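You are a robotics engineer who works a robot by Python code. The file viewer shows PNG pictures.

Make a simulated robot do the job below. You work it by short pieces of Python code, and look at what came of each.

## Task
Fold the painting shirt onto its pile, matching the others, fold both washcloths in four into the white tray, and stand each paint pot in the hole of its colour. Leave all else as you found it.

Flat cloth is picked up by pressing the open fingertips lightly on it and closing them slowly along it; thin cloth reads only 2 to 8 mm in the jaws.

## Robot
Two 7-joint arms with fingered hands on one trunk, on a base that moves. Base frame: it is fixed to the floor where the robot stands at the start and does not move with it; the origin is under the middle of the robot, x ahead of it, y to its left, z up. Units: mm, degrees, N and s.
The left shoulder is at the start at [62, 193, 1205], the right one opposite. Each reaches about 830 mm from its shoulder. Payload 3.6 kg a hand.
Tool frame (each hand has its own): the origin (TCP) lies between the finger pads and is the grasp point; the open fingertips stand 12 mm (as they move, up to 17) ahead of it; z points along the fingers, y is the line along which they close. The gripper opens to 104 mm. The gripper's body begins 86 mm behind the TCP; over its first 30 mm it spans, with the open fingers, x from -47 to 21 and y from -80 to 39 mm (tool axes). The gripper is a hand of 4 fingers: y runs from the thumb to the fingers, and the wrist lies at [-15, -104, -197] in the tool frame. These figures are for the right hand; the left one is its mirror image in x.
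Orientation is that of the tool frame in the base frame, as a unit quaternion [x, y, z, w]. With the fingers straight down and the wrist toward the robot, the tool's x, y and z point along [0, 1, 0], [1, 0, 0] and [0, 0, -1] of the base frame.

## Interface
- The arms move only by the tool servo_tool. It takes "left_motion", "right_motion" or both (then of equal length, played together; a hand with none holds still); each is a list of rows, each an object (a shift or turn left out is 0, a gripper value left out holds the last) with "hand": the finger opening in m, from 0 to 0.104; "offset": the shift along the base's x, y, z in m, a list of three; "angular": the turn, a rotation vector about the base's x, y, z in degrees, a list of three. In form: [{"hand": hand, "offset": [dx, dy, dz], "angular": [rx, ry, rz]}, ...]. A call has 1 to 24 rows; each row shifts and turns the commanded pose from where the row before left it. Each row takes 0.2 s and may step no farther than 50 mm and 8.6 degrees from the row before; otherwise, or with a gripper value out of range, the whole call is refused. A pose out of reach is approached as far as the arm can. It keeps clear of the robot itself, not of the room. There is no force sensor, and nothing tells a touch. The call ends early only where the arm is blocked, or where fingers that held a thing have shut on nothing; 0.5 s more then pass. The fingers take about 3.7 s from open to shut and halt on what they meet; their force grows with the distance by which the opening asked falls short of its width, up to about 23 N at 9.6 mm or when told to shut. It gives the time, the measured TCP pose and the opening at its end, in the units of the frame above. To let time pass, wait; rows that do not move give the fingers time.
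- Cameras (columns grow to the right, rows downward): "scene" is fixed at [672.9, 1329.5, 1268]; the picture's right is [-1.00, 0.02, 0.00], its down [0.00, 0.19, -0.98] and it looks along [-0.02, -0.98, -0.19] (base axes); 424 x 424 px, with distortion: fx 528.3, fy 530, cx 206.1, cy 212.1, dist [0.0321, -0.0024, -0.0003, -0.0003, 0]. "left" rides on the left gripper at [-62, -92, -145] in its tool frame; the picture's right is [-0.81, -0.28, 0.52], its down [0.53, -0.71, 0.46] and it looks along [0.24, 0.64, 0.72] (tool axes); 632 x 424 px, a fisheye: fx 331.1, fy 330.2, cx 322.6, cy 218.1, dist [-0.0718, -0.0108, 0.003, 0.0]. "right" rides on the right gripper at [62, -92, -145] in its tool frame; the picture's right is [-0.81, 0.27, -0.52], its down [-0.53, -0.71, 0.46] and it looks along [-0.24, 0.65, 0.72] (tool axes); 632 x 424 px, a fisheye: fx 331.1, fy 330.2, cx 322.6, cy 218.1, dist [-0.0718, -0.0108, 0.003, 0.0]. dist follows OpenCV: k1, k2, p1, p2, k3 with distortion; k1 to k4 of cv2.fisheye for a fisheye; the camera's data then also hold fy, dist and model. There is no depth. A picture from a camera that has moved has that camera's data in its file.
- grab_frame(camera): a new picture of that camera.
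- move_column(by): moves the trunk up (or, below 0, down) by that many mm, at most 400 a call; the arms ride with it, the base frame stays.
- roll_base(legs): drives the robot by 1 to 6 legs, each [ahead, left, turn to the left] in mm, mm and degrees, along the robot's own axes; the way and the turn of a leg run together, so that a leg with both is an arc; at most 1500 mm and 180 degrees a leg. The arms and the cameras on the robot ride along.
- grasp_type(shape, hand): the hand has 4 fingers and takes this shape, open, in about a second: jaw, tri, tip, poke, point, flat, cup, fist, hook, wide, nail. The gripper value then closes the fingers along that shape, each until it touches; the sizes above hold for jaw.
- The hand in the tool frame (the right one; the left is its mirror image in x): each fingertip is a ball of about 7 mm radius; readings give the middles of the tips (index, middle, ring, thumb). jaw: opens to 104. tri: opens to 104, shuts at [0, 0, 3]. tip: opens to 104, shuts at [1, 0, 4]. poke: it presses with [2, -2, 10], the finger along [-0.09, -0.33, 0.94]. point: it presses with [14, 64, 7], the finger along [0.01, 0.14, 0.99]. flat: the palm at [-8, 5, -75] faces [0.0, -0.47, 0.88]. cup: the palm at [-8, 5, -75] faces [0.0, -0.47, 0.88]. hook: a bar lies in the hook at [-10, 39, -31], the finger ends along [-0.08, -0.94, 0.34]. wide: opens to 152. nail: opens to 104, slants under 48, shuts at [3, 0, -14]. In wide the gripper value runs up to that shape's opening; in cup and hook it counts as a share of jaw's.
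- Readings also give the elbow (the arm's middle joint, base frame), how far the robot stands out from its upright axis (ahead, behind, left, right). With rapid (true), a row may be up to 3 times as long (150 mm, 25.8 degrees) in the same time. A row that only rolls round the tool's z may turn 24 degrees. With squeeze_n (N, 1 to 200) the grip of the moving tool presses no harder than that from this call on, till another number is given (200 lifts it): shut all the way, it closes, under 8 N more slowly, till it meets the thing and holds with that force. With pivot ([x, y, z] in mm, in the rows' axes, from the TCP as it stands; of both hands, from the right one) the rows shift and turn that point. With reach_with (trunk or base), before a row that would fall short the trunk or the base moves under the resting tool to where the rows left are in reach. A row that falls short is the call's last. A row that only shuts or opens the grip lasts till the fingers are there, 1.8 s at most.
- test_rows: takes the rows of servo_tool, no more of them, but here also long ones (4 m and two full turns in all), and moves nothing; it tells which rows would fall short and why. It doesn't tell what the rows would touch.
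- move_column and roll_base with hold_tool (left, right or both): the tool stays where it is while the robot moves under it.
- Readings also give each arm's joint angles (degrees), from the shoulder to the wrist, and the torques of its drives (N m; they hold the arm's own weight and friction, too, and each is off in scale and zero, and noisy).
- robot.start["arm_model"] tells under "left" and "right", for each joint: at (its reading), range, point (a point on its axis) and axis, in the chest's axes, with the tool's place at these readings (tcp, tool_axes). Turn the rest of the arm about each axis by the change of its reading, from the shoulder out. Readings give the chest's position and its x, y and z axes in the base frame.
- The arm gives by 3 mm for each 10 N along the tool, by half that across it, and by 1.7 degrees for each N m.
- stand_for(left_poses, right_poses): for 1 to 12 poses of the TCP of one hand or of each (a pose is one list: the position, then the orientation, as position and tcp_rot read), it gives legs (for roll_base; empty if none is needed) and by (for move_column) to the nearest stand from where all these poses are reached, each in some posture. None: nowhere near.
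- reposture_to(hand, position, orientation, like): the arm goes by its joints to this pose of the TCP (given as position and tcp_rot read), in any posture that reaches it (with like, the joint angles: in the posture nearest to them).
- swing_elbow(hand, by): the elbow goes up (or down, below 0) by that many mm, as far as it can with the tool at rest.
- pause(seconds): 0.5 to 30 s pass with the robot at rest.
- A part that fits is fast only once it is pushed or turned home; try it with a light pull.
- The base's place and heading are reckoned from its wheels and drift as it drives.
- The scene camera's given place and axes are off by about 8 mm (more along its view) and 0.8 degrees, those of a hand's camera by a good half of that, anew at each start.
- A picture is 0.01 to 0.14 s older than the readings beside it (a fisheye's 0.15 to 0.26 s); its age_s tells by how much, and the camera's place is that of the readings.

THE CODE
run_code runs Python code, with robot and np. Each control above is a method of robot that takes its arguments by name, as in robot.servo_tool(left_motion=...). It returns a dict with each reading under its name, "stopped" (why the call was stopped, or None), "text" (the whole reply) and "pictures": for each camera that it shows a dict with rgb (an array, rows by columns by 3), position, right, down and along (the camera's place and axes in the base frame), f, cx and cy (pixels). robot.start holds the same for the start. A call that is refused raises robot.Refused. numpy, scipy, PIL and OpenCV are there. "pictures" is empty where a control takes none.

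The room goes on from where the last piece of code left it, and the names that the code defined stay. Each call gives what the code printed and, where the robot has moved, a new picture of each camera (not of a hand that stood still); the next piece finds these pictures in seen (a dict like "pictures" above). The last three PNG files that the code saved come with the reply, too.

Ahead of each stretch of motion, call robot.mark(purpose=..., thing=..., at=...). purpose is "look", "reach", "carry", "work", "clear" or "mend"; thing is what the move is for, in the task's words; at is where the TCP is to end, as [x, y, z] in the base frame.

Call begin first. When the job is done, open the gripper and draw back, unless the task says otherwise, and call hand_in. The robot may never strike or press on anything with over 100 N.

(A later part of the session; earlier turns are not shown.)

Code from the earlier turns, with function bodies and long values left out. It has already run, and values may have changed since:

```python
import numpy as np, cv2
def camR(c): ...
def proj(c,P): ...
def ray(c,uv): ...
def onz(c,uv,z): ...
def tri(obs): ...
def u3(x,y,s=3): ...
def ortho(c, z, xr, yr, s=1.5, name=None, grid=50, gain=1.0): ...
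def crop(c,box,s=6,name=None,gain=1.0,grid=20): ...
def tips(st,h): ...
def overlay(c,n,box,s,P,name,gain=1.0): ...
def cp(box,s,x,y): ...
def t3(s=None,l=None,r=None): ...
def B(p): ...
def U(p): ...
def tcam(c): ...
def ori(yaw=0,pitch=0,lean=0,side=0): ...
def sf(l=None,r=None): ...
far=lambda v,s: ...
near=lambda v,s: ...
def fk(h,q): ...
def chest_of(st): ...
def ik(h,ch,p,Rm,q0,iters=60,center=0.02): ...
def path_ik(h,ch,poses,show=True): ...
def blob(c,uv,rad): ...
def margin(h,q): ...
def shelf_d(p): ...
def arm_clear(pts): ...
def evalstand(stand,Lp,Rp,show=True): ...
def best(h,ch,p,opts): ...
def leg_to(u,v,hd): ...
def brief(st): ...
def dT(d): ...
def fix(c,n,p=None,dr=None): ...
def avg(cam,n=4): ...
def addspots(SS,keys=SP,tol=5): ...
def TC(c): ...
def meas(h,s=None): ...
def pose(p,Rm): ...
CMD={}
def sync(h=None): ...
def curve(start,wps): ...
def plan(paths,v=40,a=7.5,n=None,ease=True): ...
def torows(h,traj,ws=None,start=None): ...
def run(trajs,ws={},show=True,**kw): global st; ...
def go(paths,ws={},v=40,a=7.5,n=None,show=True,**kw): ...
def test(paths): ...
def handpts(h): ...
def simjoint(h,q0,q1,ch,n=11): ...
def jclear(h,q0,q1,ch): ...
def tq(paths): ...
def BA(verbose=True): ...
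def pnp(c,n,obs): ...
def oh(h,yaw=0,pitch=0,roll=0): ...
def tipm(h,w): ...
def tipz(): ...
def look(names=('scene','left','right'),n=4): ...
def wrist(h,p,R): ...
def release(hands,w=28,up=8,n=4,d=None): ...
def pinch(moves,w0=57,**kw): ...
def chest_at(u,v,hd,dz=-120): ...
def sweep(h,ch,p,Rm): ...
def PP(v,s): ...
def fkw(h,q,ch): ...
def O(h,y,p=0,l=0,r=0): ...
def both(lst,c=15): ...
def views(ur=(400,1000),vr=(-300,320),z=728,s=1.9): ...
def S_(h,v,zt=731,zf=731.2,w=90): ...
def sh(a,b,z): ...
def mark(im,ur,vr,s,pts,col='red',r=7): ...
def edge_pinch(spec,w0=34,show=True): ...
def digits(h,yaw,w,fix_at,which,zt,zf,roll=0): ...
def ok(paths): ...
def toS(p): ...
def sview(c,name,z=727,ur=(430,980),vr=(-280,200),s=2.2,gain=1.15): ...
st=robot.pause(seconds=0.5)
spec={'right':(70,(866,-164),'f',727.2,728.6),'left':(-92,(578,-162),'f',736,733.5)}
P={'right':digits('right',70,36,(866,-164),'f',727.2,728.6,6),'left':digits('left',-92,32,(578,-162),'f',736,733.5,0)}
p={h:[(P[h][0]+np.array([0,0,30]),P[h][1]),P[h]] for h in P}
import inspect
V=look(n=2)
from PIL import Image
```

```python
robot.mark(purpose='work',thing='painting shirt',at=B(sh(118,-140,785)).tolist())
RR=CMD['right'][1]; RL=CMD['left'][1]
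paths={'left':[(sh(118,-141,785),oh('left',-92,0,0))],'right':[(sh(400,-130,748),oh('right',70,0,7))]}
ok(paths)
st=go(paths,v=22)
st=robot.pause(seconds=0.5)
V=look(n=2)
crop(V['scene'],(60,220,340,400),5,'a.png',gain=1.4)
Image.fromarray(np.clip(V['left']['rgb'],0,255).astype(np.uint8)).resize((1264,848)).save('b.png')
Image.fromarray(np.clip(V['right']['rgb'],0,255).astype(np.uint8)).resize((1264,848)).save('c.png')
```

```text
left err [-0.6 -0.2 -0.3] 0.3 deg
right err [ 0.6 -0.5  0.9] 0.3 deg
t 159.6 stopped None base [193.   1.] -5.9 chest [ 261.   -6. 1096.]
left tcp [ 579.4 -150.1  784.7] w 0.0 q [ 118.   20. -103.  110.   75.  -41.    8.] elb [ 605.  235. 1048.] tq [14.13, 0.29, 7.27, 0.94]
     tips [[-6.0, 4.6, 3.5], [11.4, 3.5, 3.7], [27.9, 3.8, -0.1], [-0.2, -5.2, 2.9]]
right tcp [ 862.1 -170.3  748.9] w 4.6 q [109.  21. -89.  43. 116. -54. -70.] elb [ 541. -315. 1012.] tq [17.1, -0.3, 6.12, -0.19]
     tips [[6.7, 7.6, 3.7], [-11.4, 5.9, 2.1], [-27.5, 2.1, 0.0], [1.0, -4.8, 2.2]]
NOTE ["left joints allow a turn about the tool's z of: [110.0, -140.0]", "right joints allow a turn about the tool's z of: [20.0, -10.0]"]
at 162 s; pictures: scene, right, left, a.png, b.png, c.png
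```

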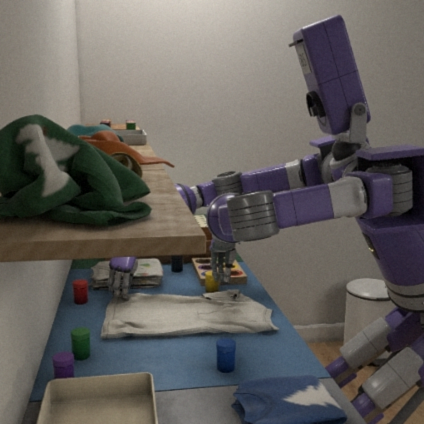

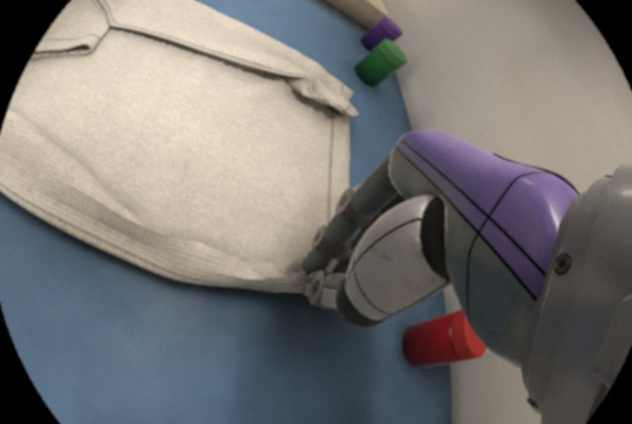

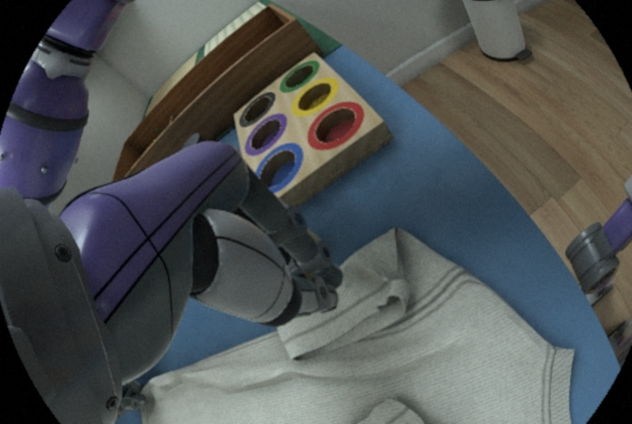

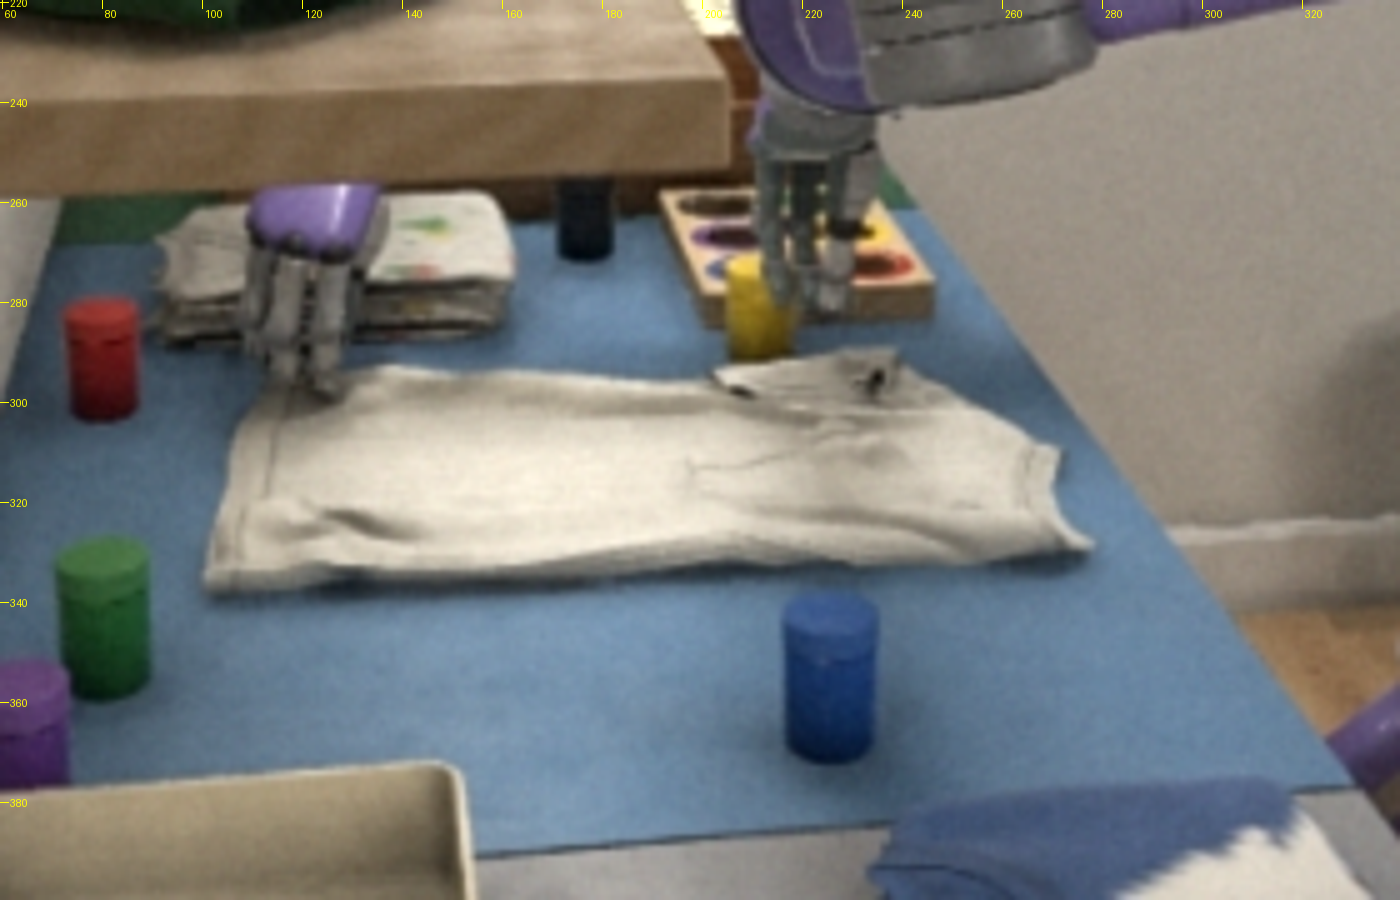

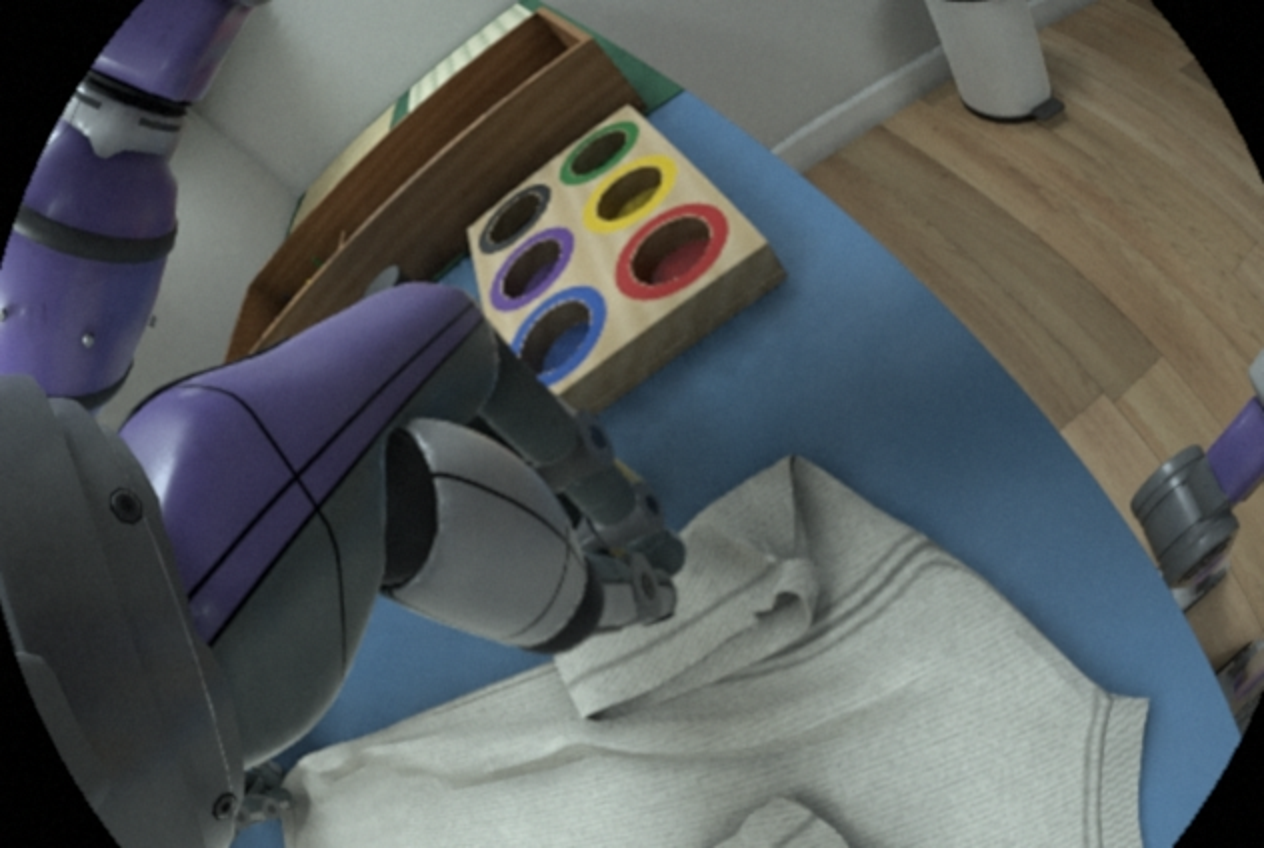

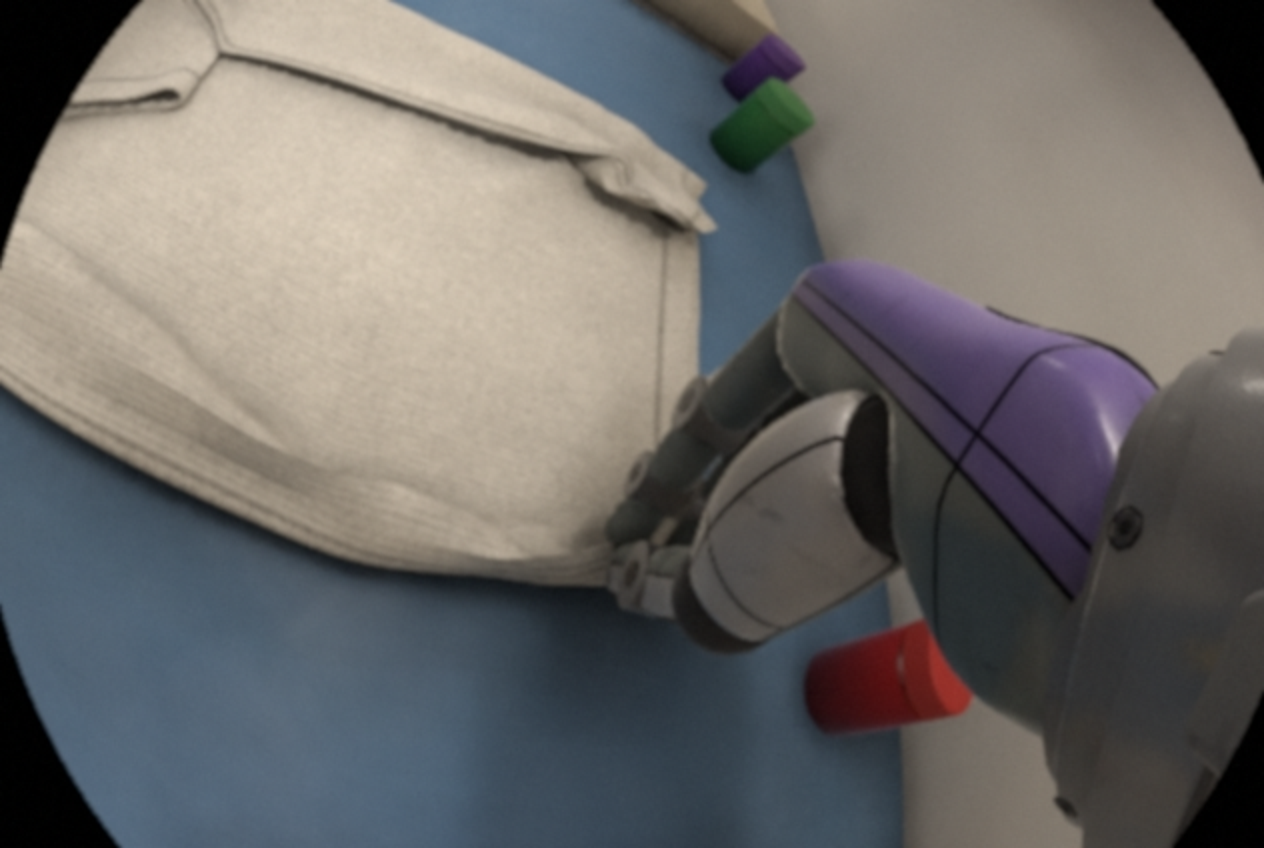

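```python
c=TC(V['left'])
ortho(c,738,(480,680),(-240,-60),5,'a.png',grid=20,gain=1.2)
crop(V['left'],(260,210,460,380),6,'b.png',gain=1.2)
crop(V['scene'],(190,270,260,320),16,'c.png',gain=1.4,grid=5)
print(c['position'])
```

```text
[518.1 -59.  929.4]
at 162 s; pictures: a.png, b.png, c.png
```

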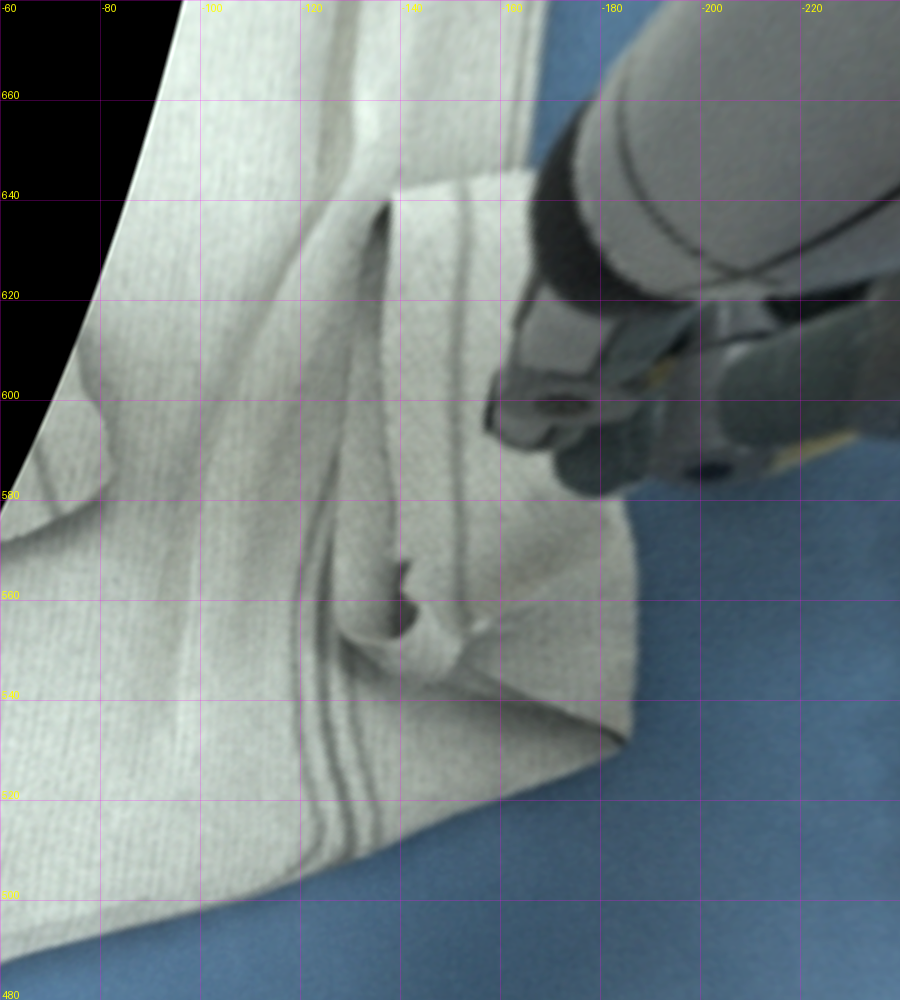

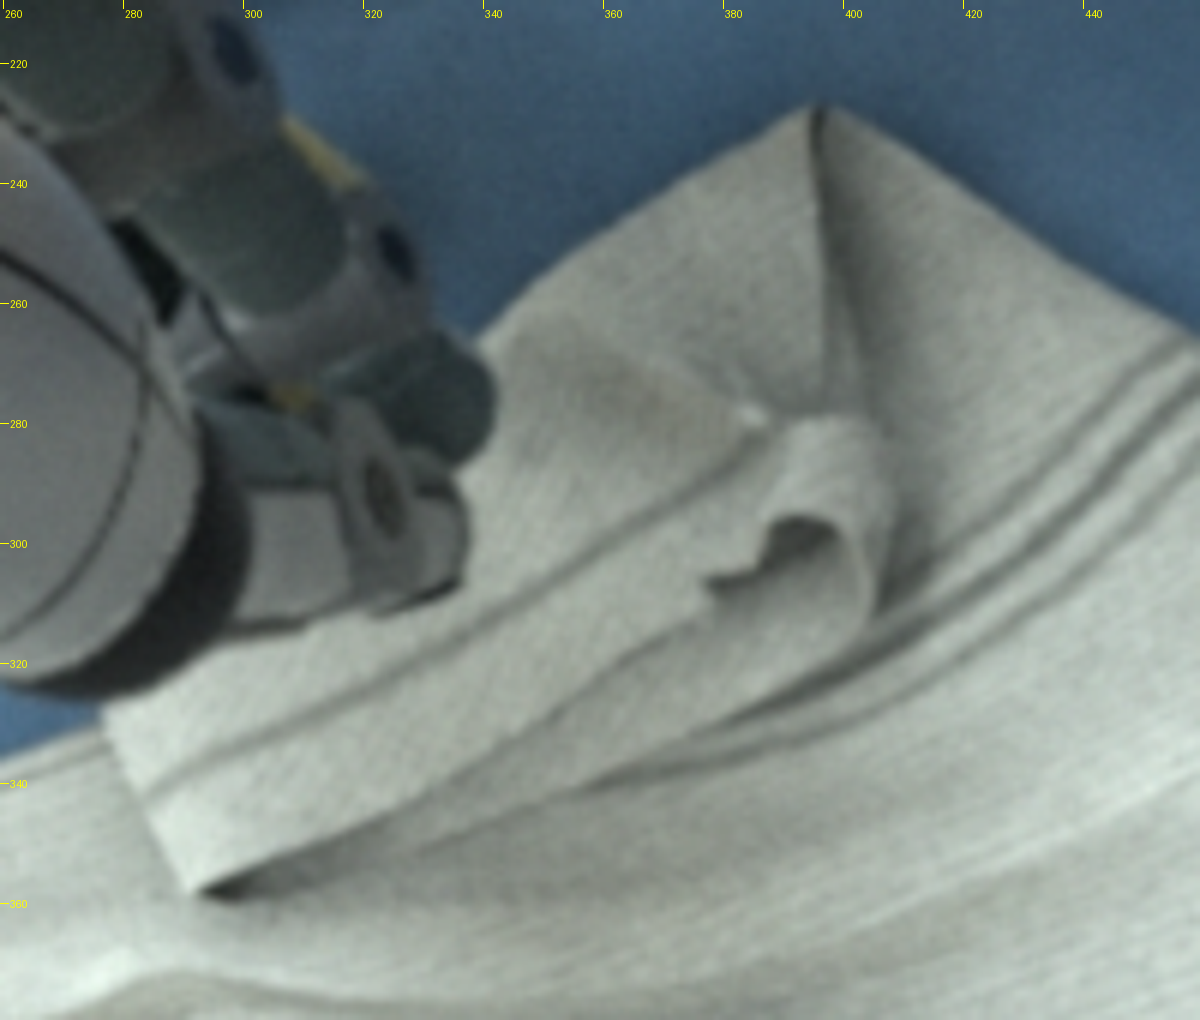

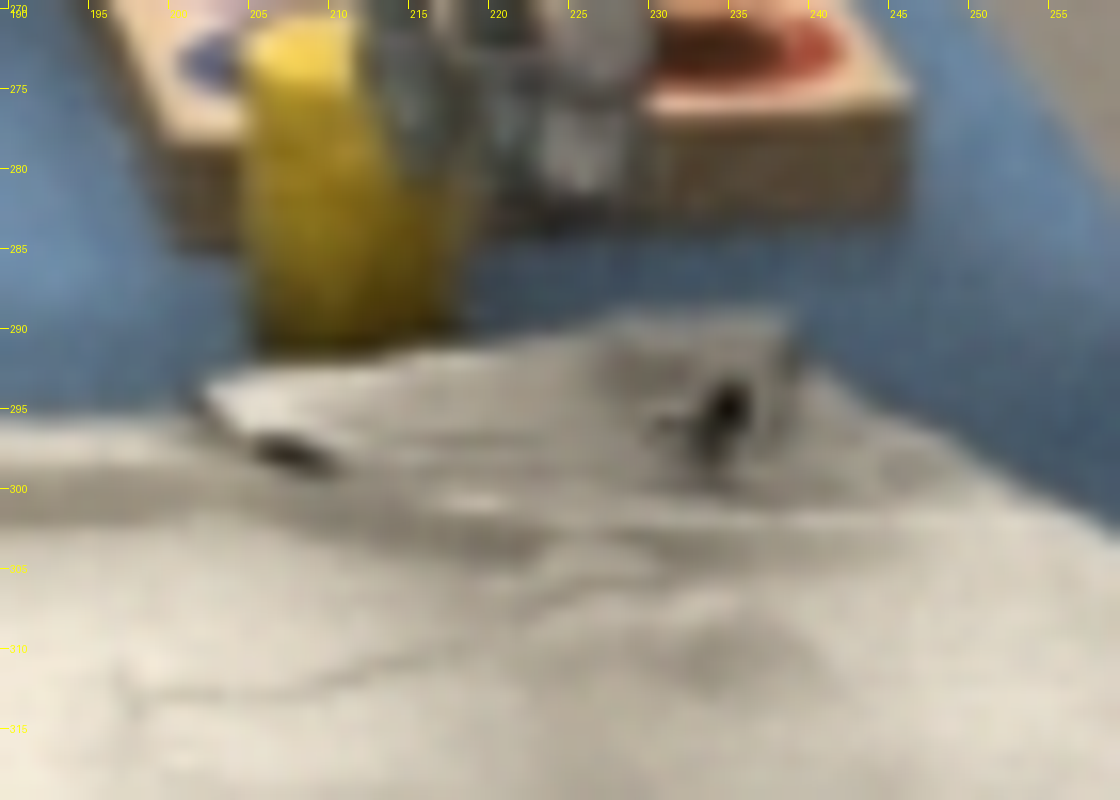

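```python
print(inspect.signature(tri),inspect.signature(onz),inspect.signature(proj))
cs=TC(V['scene']); cl=TC(V['left'])
for pl,ps in [((393,295.5),(235,293.3)),((376,306.5),(230.5,296)),((292,358),(205.5,297)),((396,228),(239.3,290.5))]:
    try: print(tri([(cl,pl),(cs,ps)]))
    except Exception as e: print('err',e)
```

```text
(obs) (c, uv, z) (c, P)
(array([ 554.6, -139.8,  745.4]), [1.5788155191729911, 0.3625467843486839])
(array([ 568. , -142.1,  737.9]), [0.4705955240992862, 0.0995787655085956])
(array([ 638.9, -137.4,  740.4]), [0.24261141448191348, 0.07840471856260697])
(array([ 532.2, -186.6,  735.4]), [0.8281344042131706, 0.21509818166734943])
at 162 s; pictures: none, as the robot has not moved
```

```python
p,R_=digits('left',-15,30,(538,-137),'t',736,736.5,roll=5)
print(p)
robot.mark(purpose='mend',thing='painting shirt',at=B(p).tolist())
paths={'left':[((565,-143,772),oh('left',-30,0,4)),(p+[0,0,18],R_),(p,R_)]}
ok(paths)
st=go(paths,{'left':30},v=25,a=8)
st=robot.pause(seconds=0.5)
V=look(n=2)
crop(V['left'],(240,200,440,370),6,'b.png',gain=1.2)
crop(V['scene'],(190,270,260,320),16,'c.png',gain=1.4,grid=5)
```

```text
[ 559.5 -143.1  739.9]
left err [-0.2 -0.9 -0.8] 0.2 deg
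t 165.4 stopped None base [193.   1.] -5.9 chest [ 261.   -6. 1096.]
left tcp [ 559.6 -144.8  739.1] w 29.3 q [  99.    3. -102.  115.   26. -103.  100.] elb [577. 142. 950.] tq [11.09, -2.5, 5.98, 2.6]
     tips [[-5.8, 22.5, 4.2], [11.2, 21.9, 3.7], [27.6, 23.5, -0.7], [-0.3, -22.9, 2.9]]
right tcp [ 862.2 -170.1  748.9] w 4.6 q [109.  21. -89.  43. 116. -54. -70.] elb [ 541. -315. 1011.] tq [16.93, 0.31, 5.86, 0.02]
     tips [[6.7, 7.6, 3.7], [-11.4, 5.9, 2.1], [-27.5, 2.1, 0.0], [1.0, -4.8, 2.2]]
NOTE ["left joints allow a turn about the tool's z of: [90.0, -70.0]"]
at 167 s; pictures: scene, left, b.png, c.png
```

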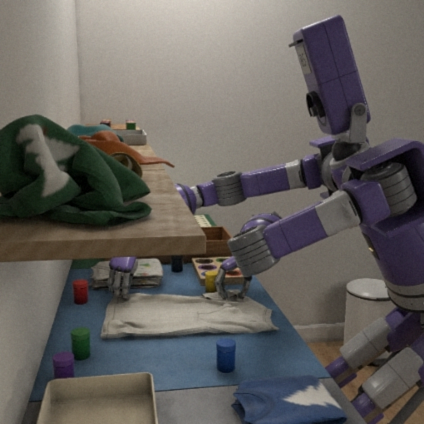

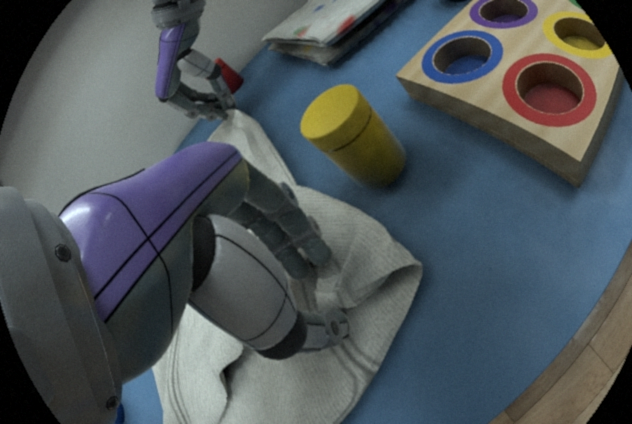

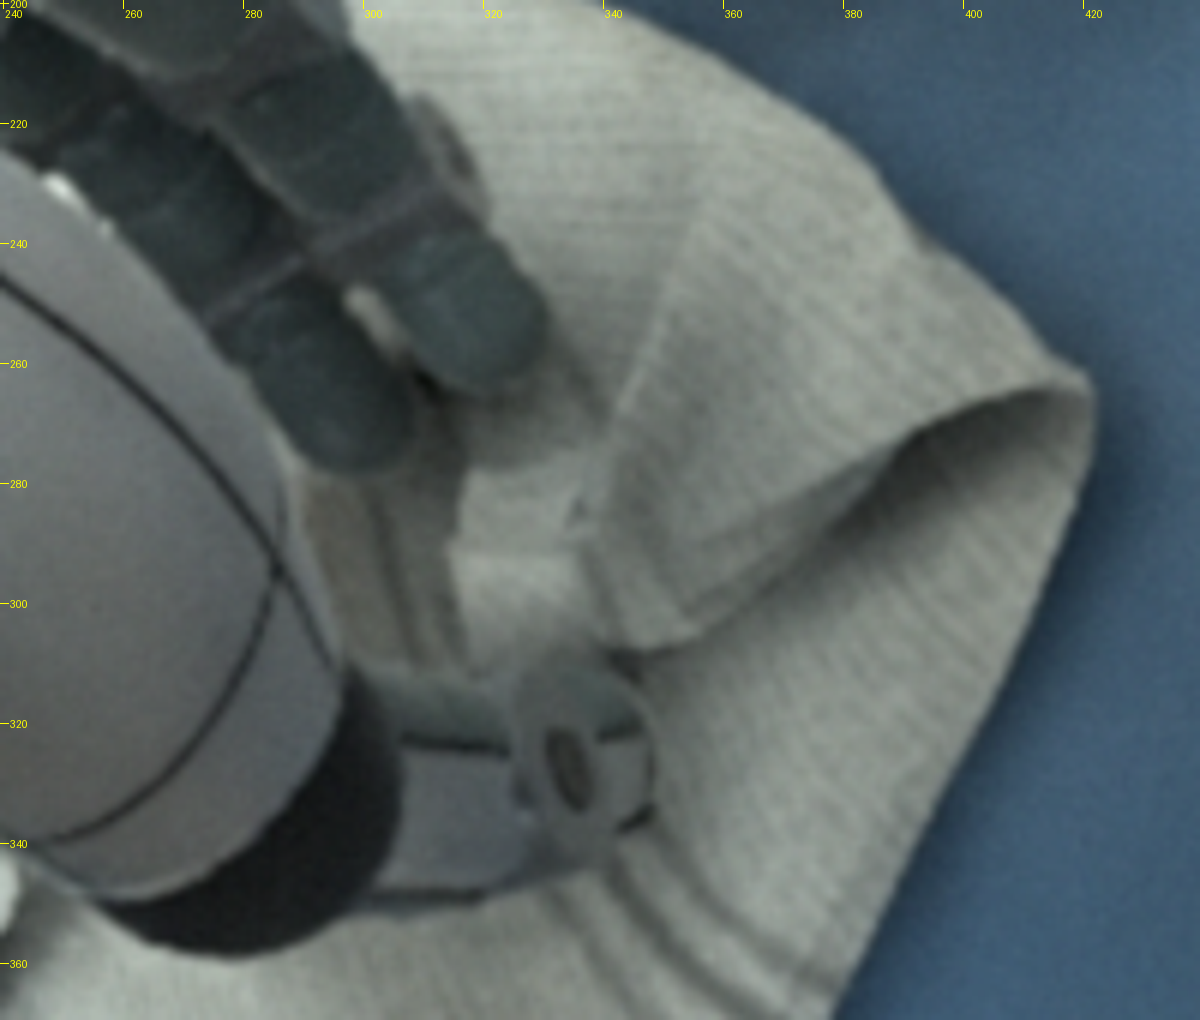

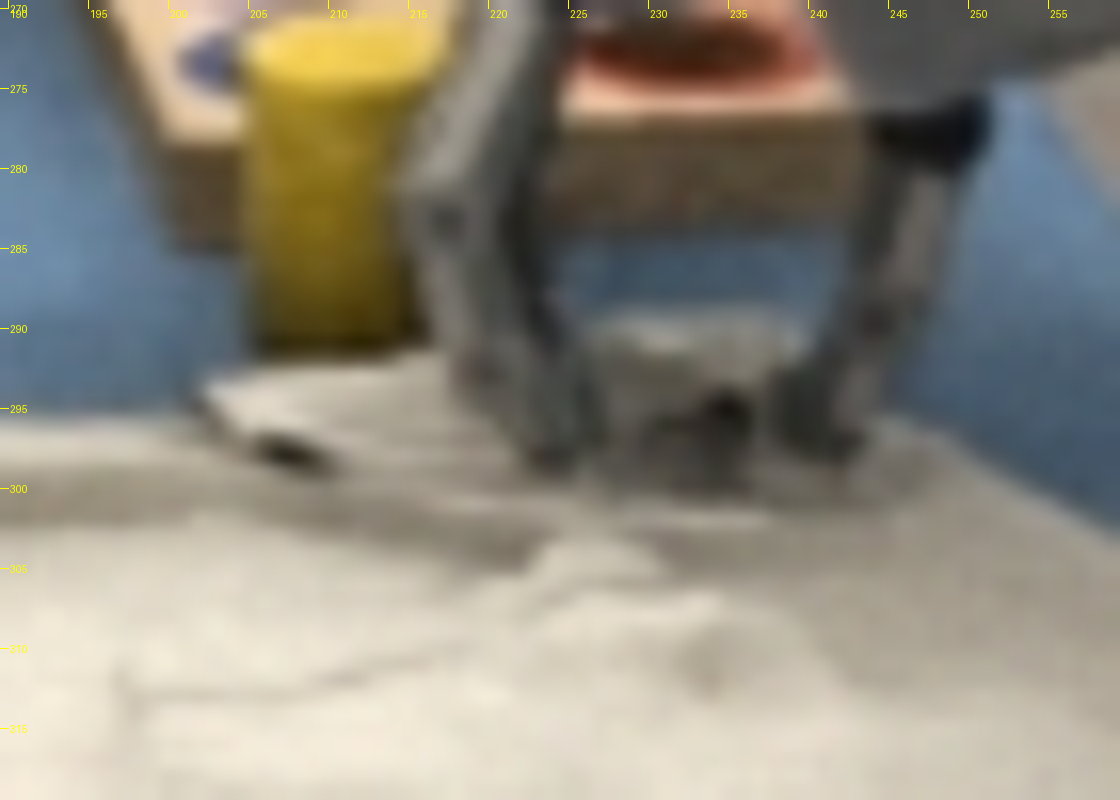

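```python
st=pinch({'left':(-7,-2,0)},w0=30,show=False)
print(st['left_width'],st['left_fingertips'])
robot.mark(purpose='work',thing='painting shirt',at=B(sh(97,-135,790)).tolist())
print(toS(CMD['left'][0]))
paths={'left':[(sh(95,-134,785),oh('left',-25,0,5))]}
ok(paths)
st=go(paths,v=22)
st=robot.pause(seconds=0.5)
V=look(n=2)
crop(V['left'],(200,160,460,400),5,'b.png',gain=1.2)
crop(V['scene'],(170,255,290,335),10,'c.png',gain=1.4,grid=10)
```

```text
12.0 [[-6.0, 9.4, 3.2], [10.7, 9.5, 3.5], [27.9, 9.1, 0.2], [-1.2, -4.4, -0.2]]
[  90.5 -140.   739.9]
left err [-0.2 -0.8  0.1] 0.3 deg
t 170.0 stopped None base [193.   1.] -5.9 chest [ 261.   -6. 1096.]
left tcp [ 557.8 -141.2  785.1] w 8.0 q [ 105.    6.  -97.  122.   33. -100.   91.] elb [593. 159. 981.] tq [11.53, -1.12, 6.42, 1.99]
     tips [[-5.4, 10.6, 3.3], [11.2, 7.7, 2.2], [27.8, 5.8, -0.7], [-1.2, -4.4, -0.2]]
right tcp [ 862.1 -170.2  748.9] w 4.6 q [109.  21. -89.  43. 116. -54. -70.] elb [ 541. -315. 1011.] tq [17.01, 0.24, 5.78, 0.07]
     tips [[6.7, 7.6, 3.7], [-11.4, 5.9, 2.1], [-27.5, 2.1, 0.0], [1.0, -4.8, 2.2]]
NOTE ["left joints allow a turn about the tool's z of: [200.0, -70.0]"]
at 171 s; pictures: scene, left, b.png, c.png
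```

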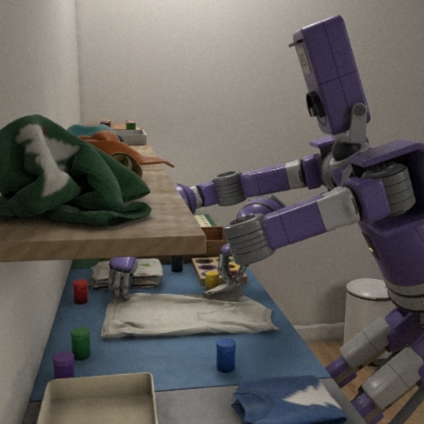

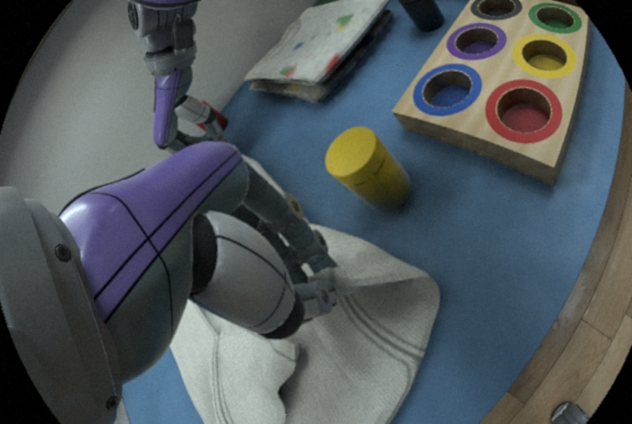

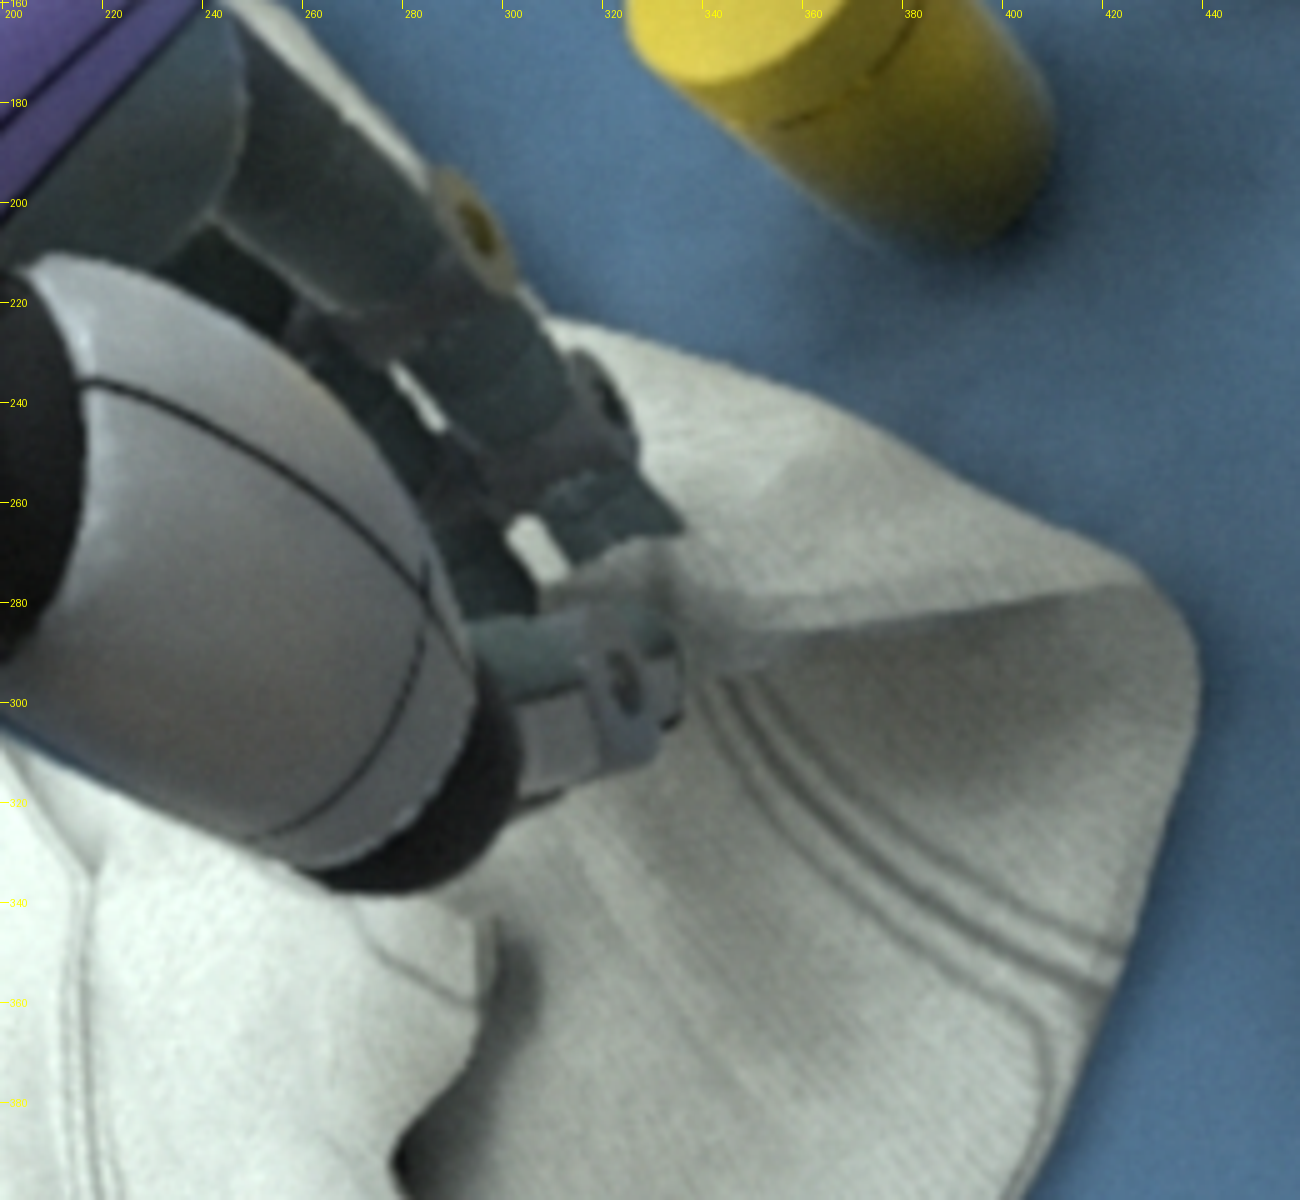

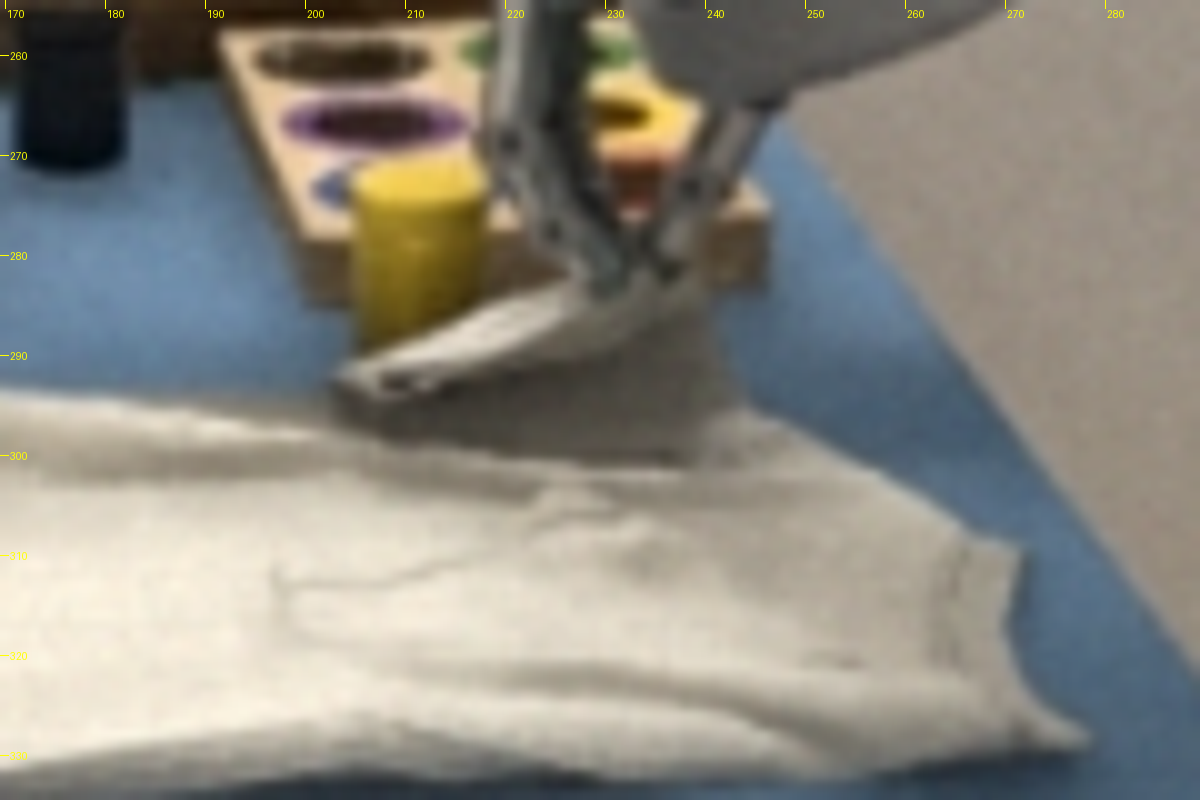

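```python
robot.mark(purpose='work',thing='painting shirt',at=B(sh(112,46,757)).tolist())
paths={'left':[(sh(100,-122,812),oh('left',-25,0,6)),(sh(106,-72,824),oh('left',-22,0,8)),(sh(110,-8,802),oh('left',-18,0,11)),(sh(112,46,757),oh('left',-15,0,14))],
 'right':[(sh(400,-122,758),oh('right',70,-2,8)),(sh(399,-98,770),oh('right',70,-7,10)),(sh(398,-70,764),oh('right',70,-12,11)),(sh(398,-48,747),oh('right',70,-16,12))]}
ok(paths)
st=go(paths,v=26)
st=robot.pause(seconds=0.5)
V=look(n=2)
crop(V['scene'],(60,220,340,400),5,'a.png',gain=1.4)
sview(V['left'],'b.png',z=732); sview(V['right'],'c.png',z=732)
```

```text
left err [-0.1  0.1 -0.5] 0.4 deg
right err [ 0.1 -1.2  0.7] 0.2 deg
t 173.1 stopped None base [193.   1.] -5.9 chest [ 261.   -6. 1096.]
left tcp [594.4  36.7 756.5] w 5.3 q [ 108.   33. -108.  137.   27. -100.   94.] elb [ 577.  301. 1003.] tq [10.94, 0.31, 5.25, 2.71]
     tips [[-7.0, 10.0, 3.6], [10.6, 7.3, 3.6], [27.8, 4.9, 0.2], [-0.6, -3.6, 1.2]]
right tcp [868.6 -89.3 747.7] w 4.8 q [ 115.    5. -101.   38.  103.  -54.  -52.] elb [ 566. -228. 1032.] tq [17.78, -0.53, 4.96, -0.73]
     tips [[6.7, 7.6, 3.7], [-11.4, 5.9, 2.1], [-27.5, 2.1, 0.0], [1.0, -4.8, 2.2]]
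NOTE ["left joints allow a turn about the tool's z of: [260.0, -70.0]", "right joints allow a turn about the tool's z of: [20.0, 0.0]"]
at 174 s; pictures: scene, right, left, a.png, b.png, c.png
```

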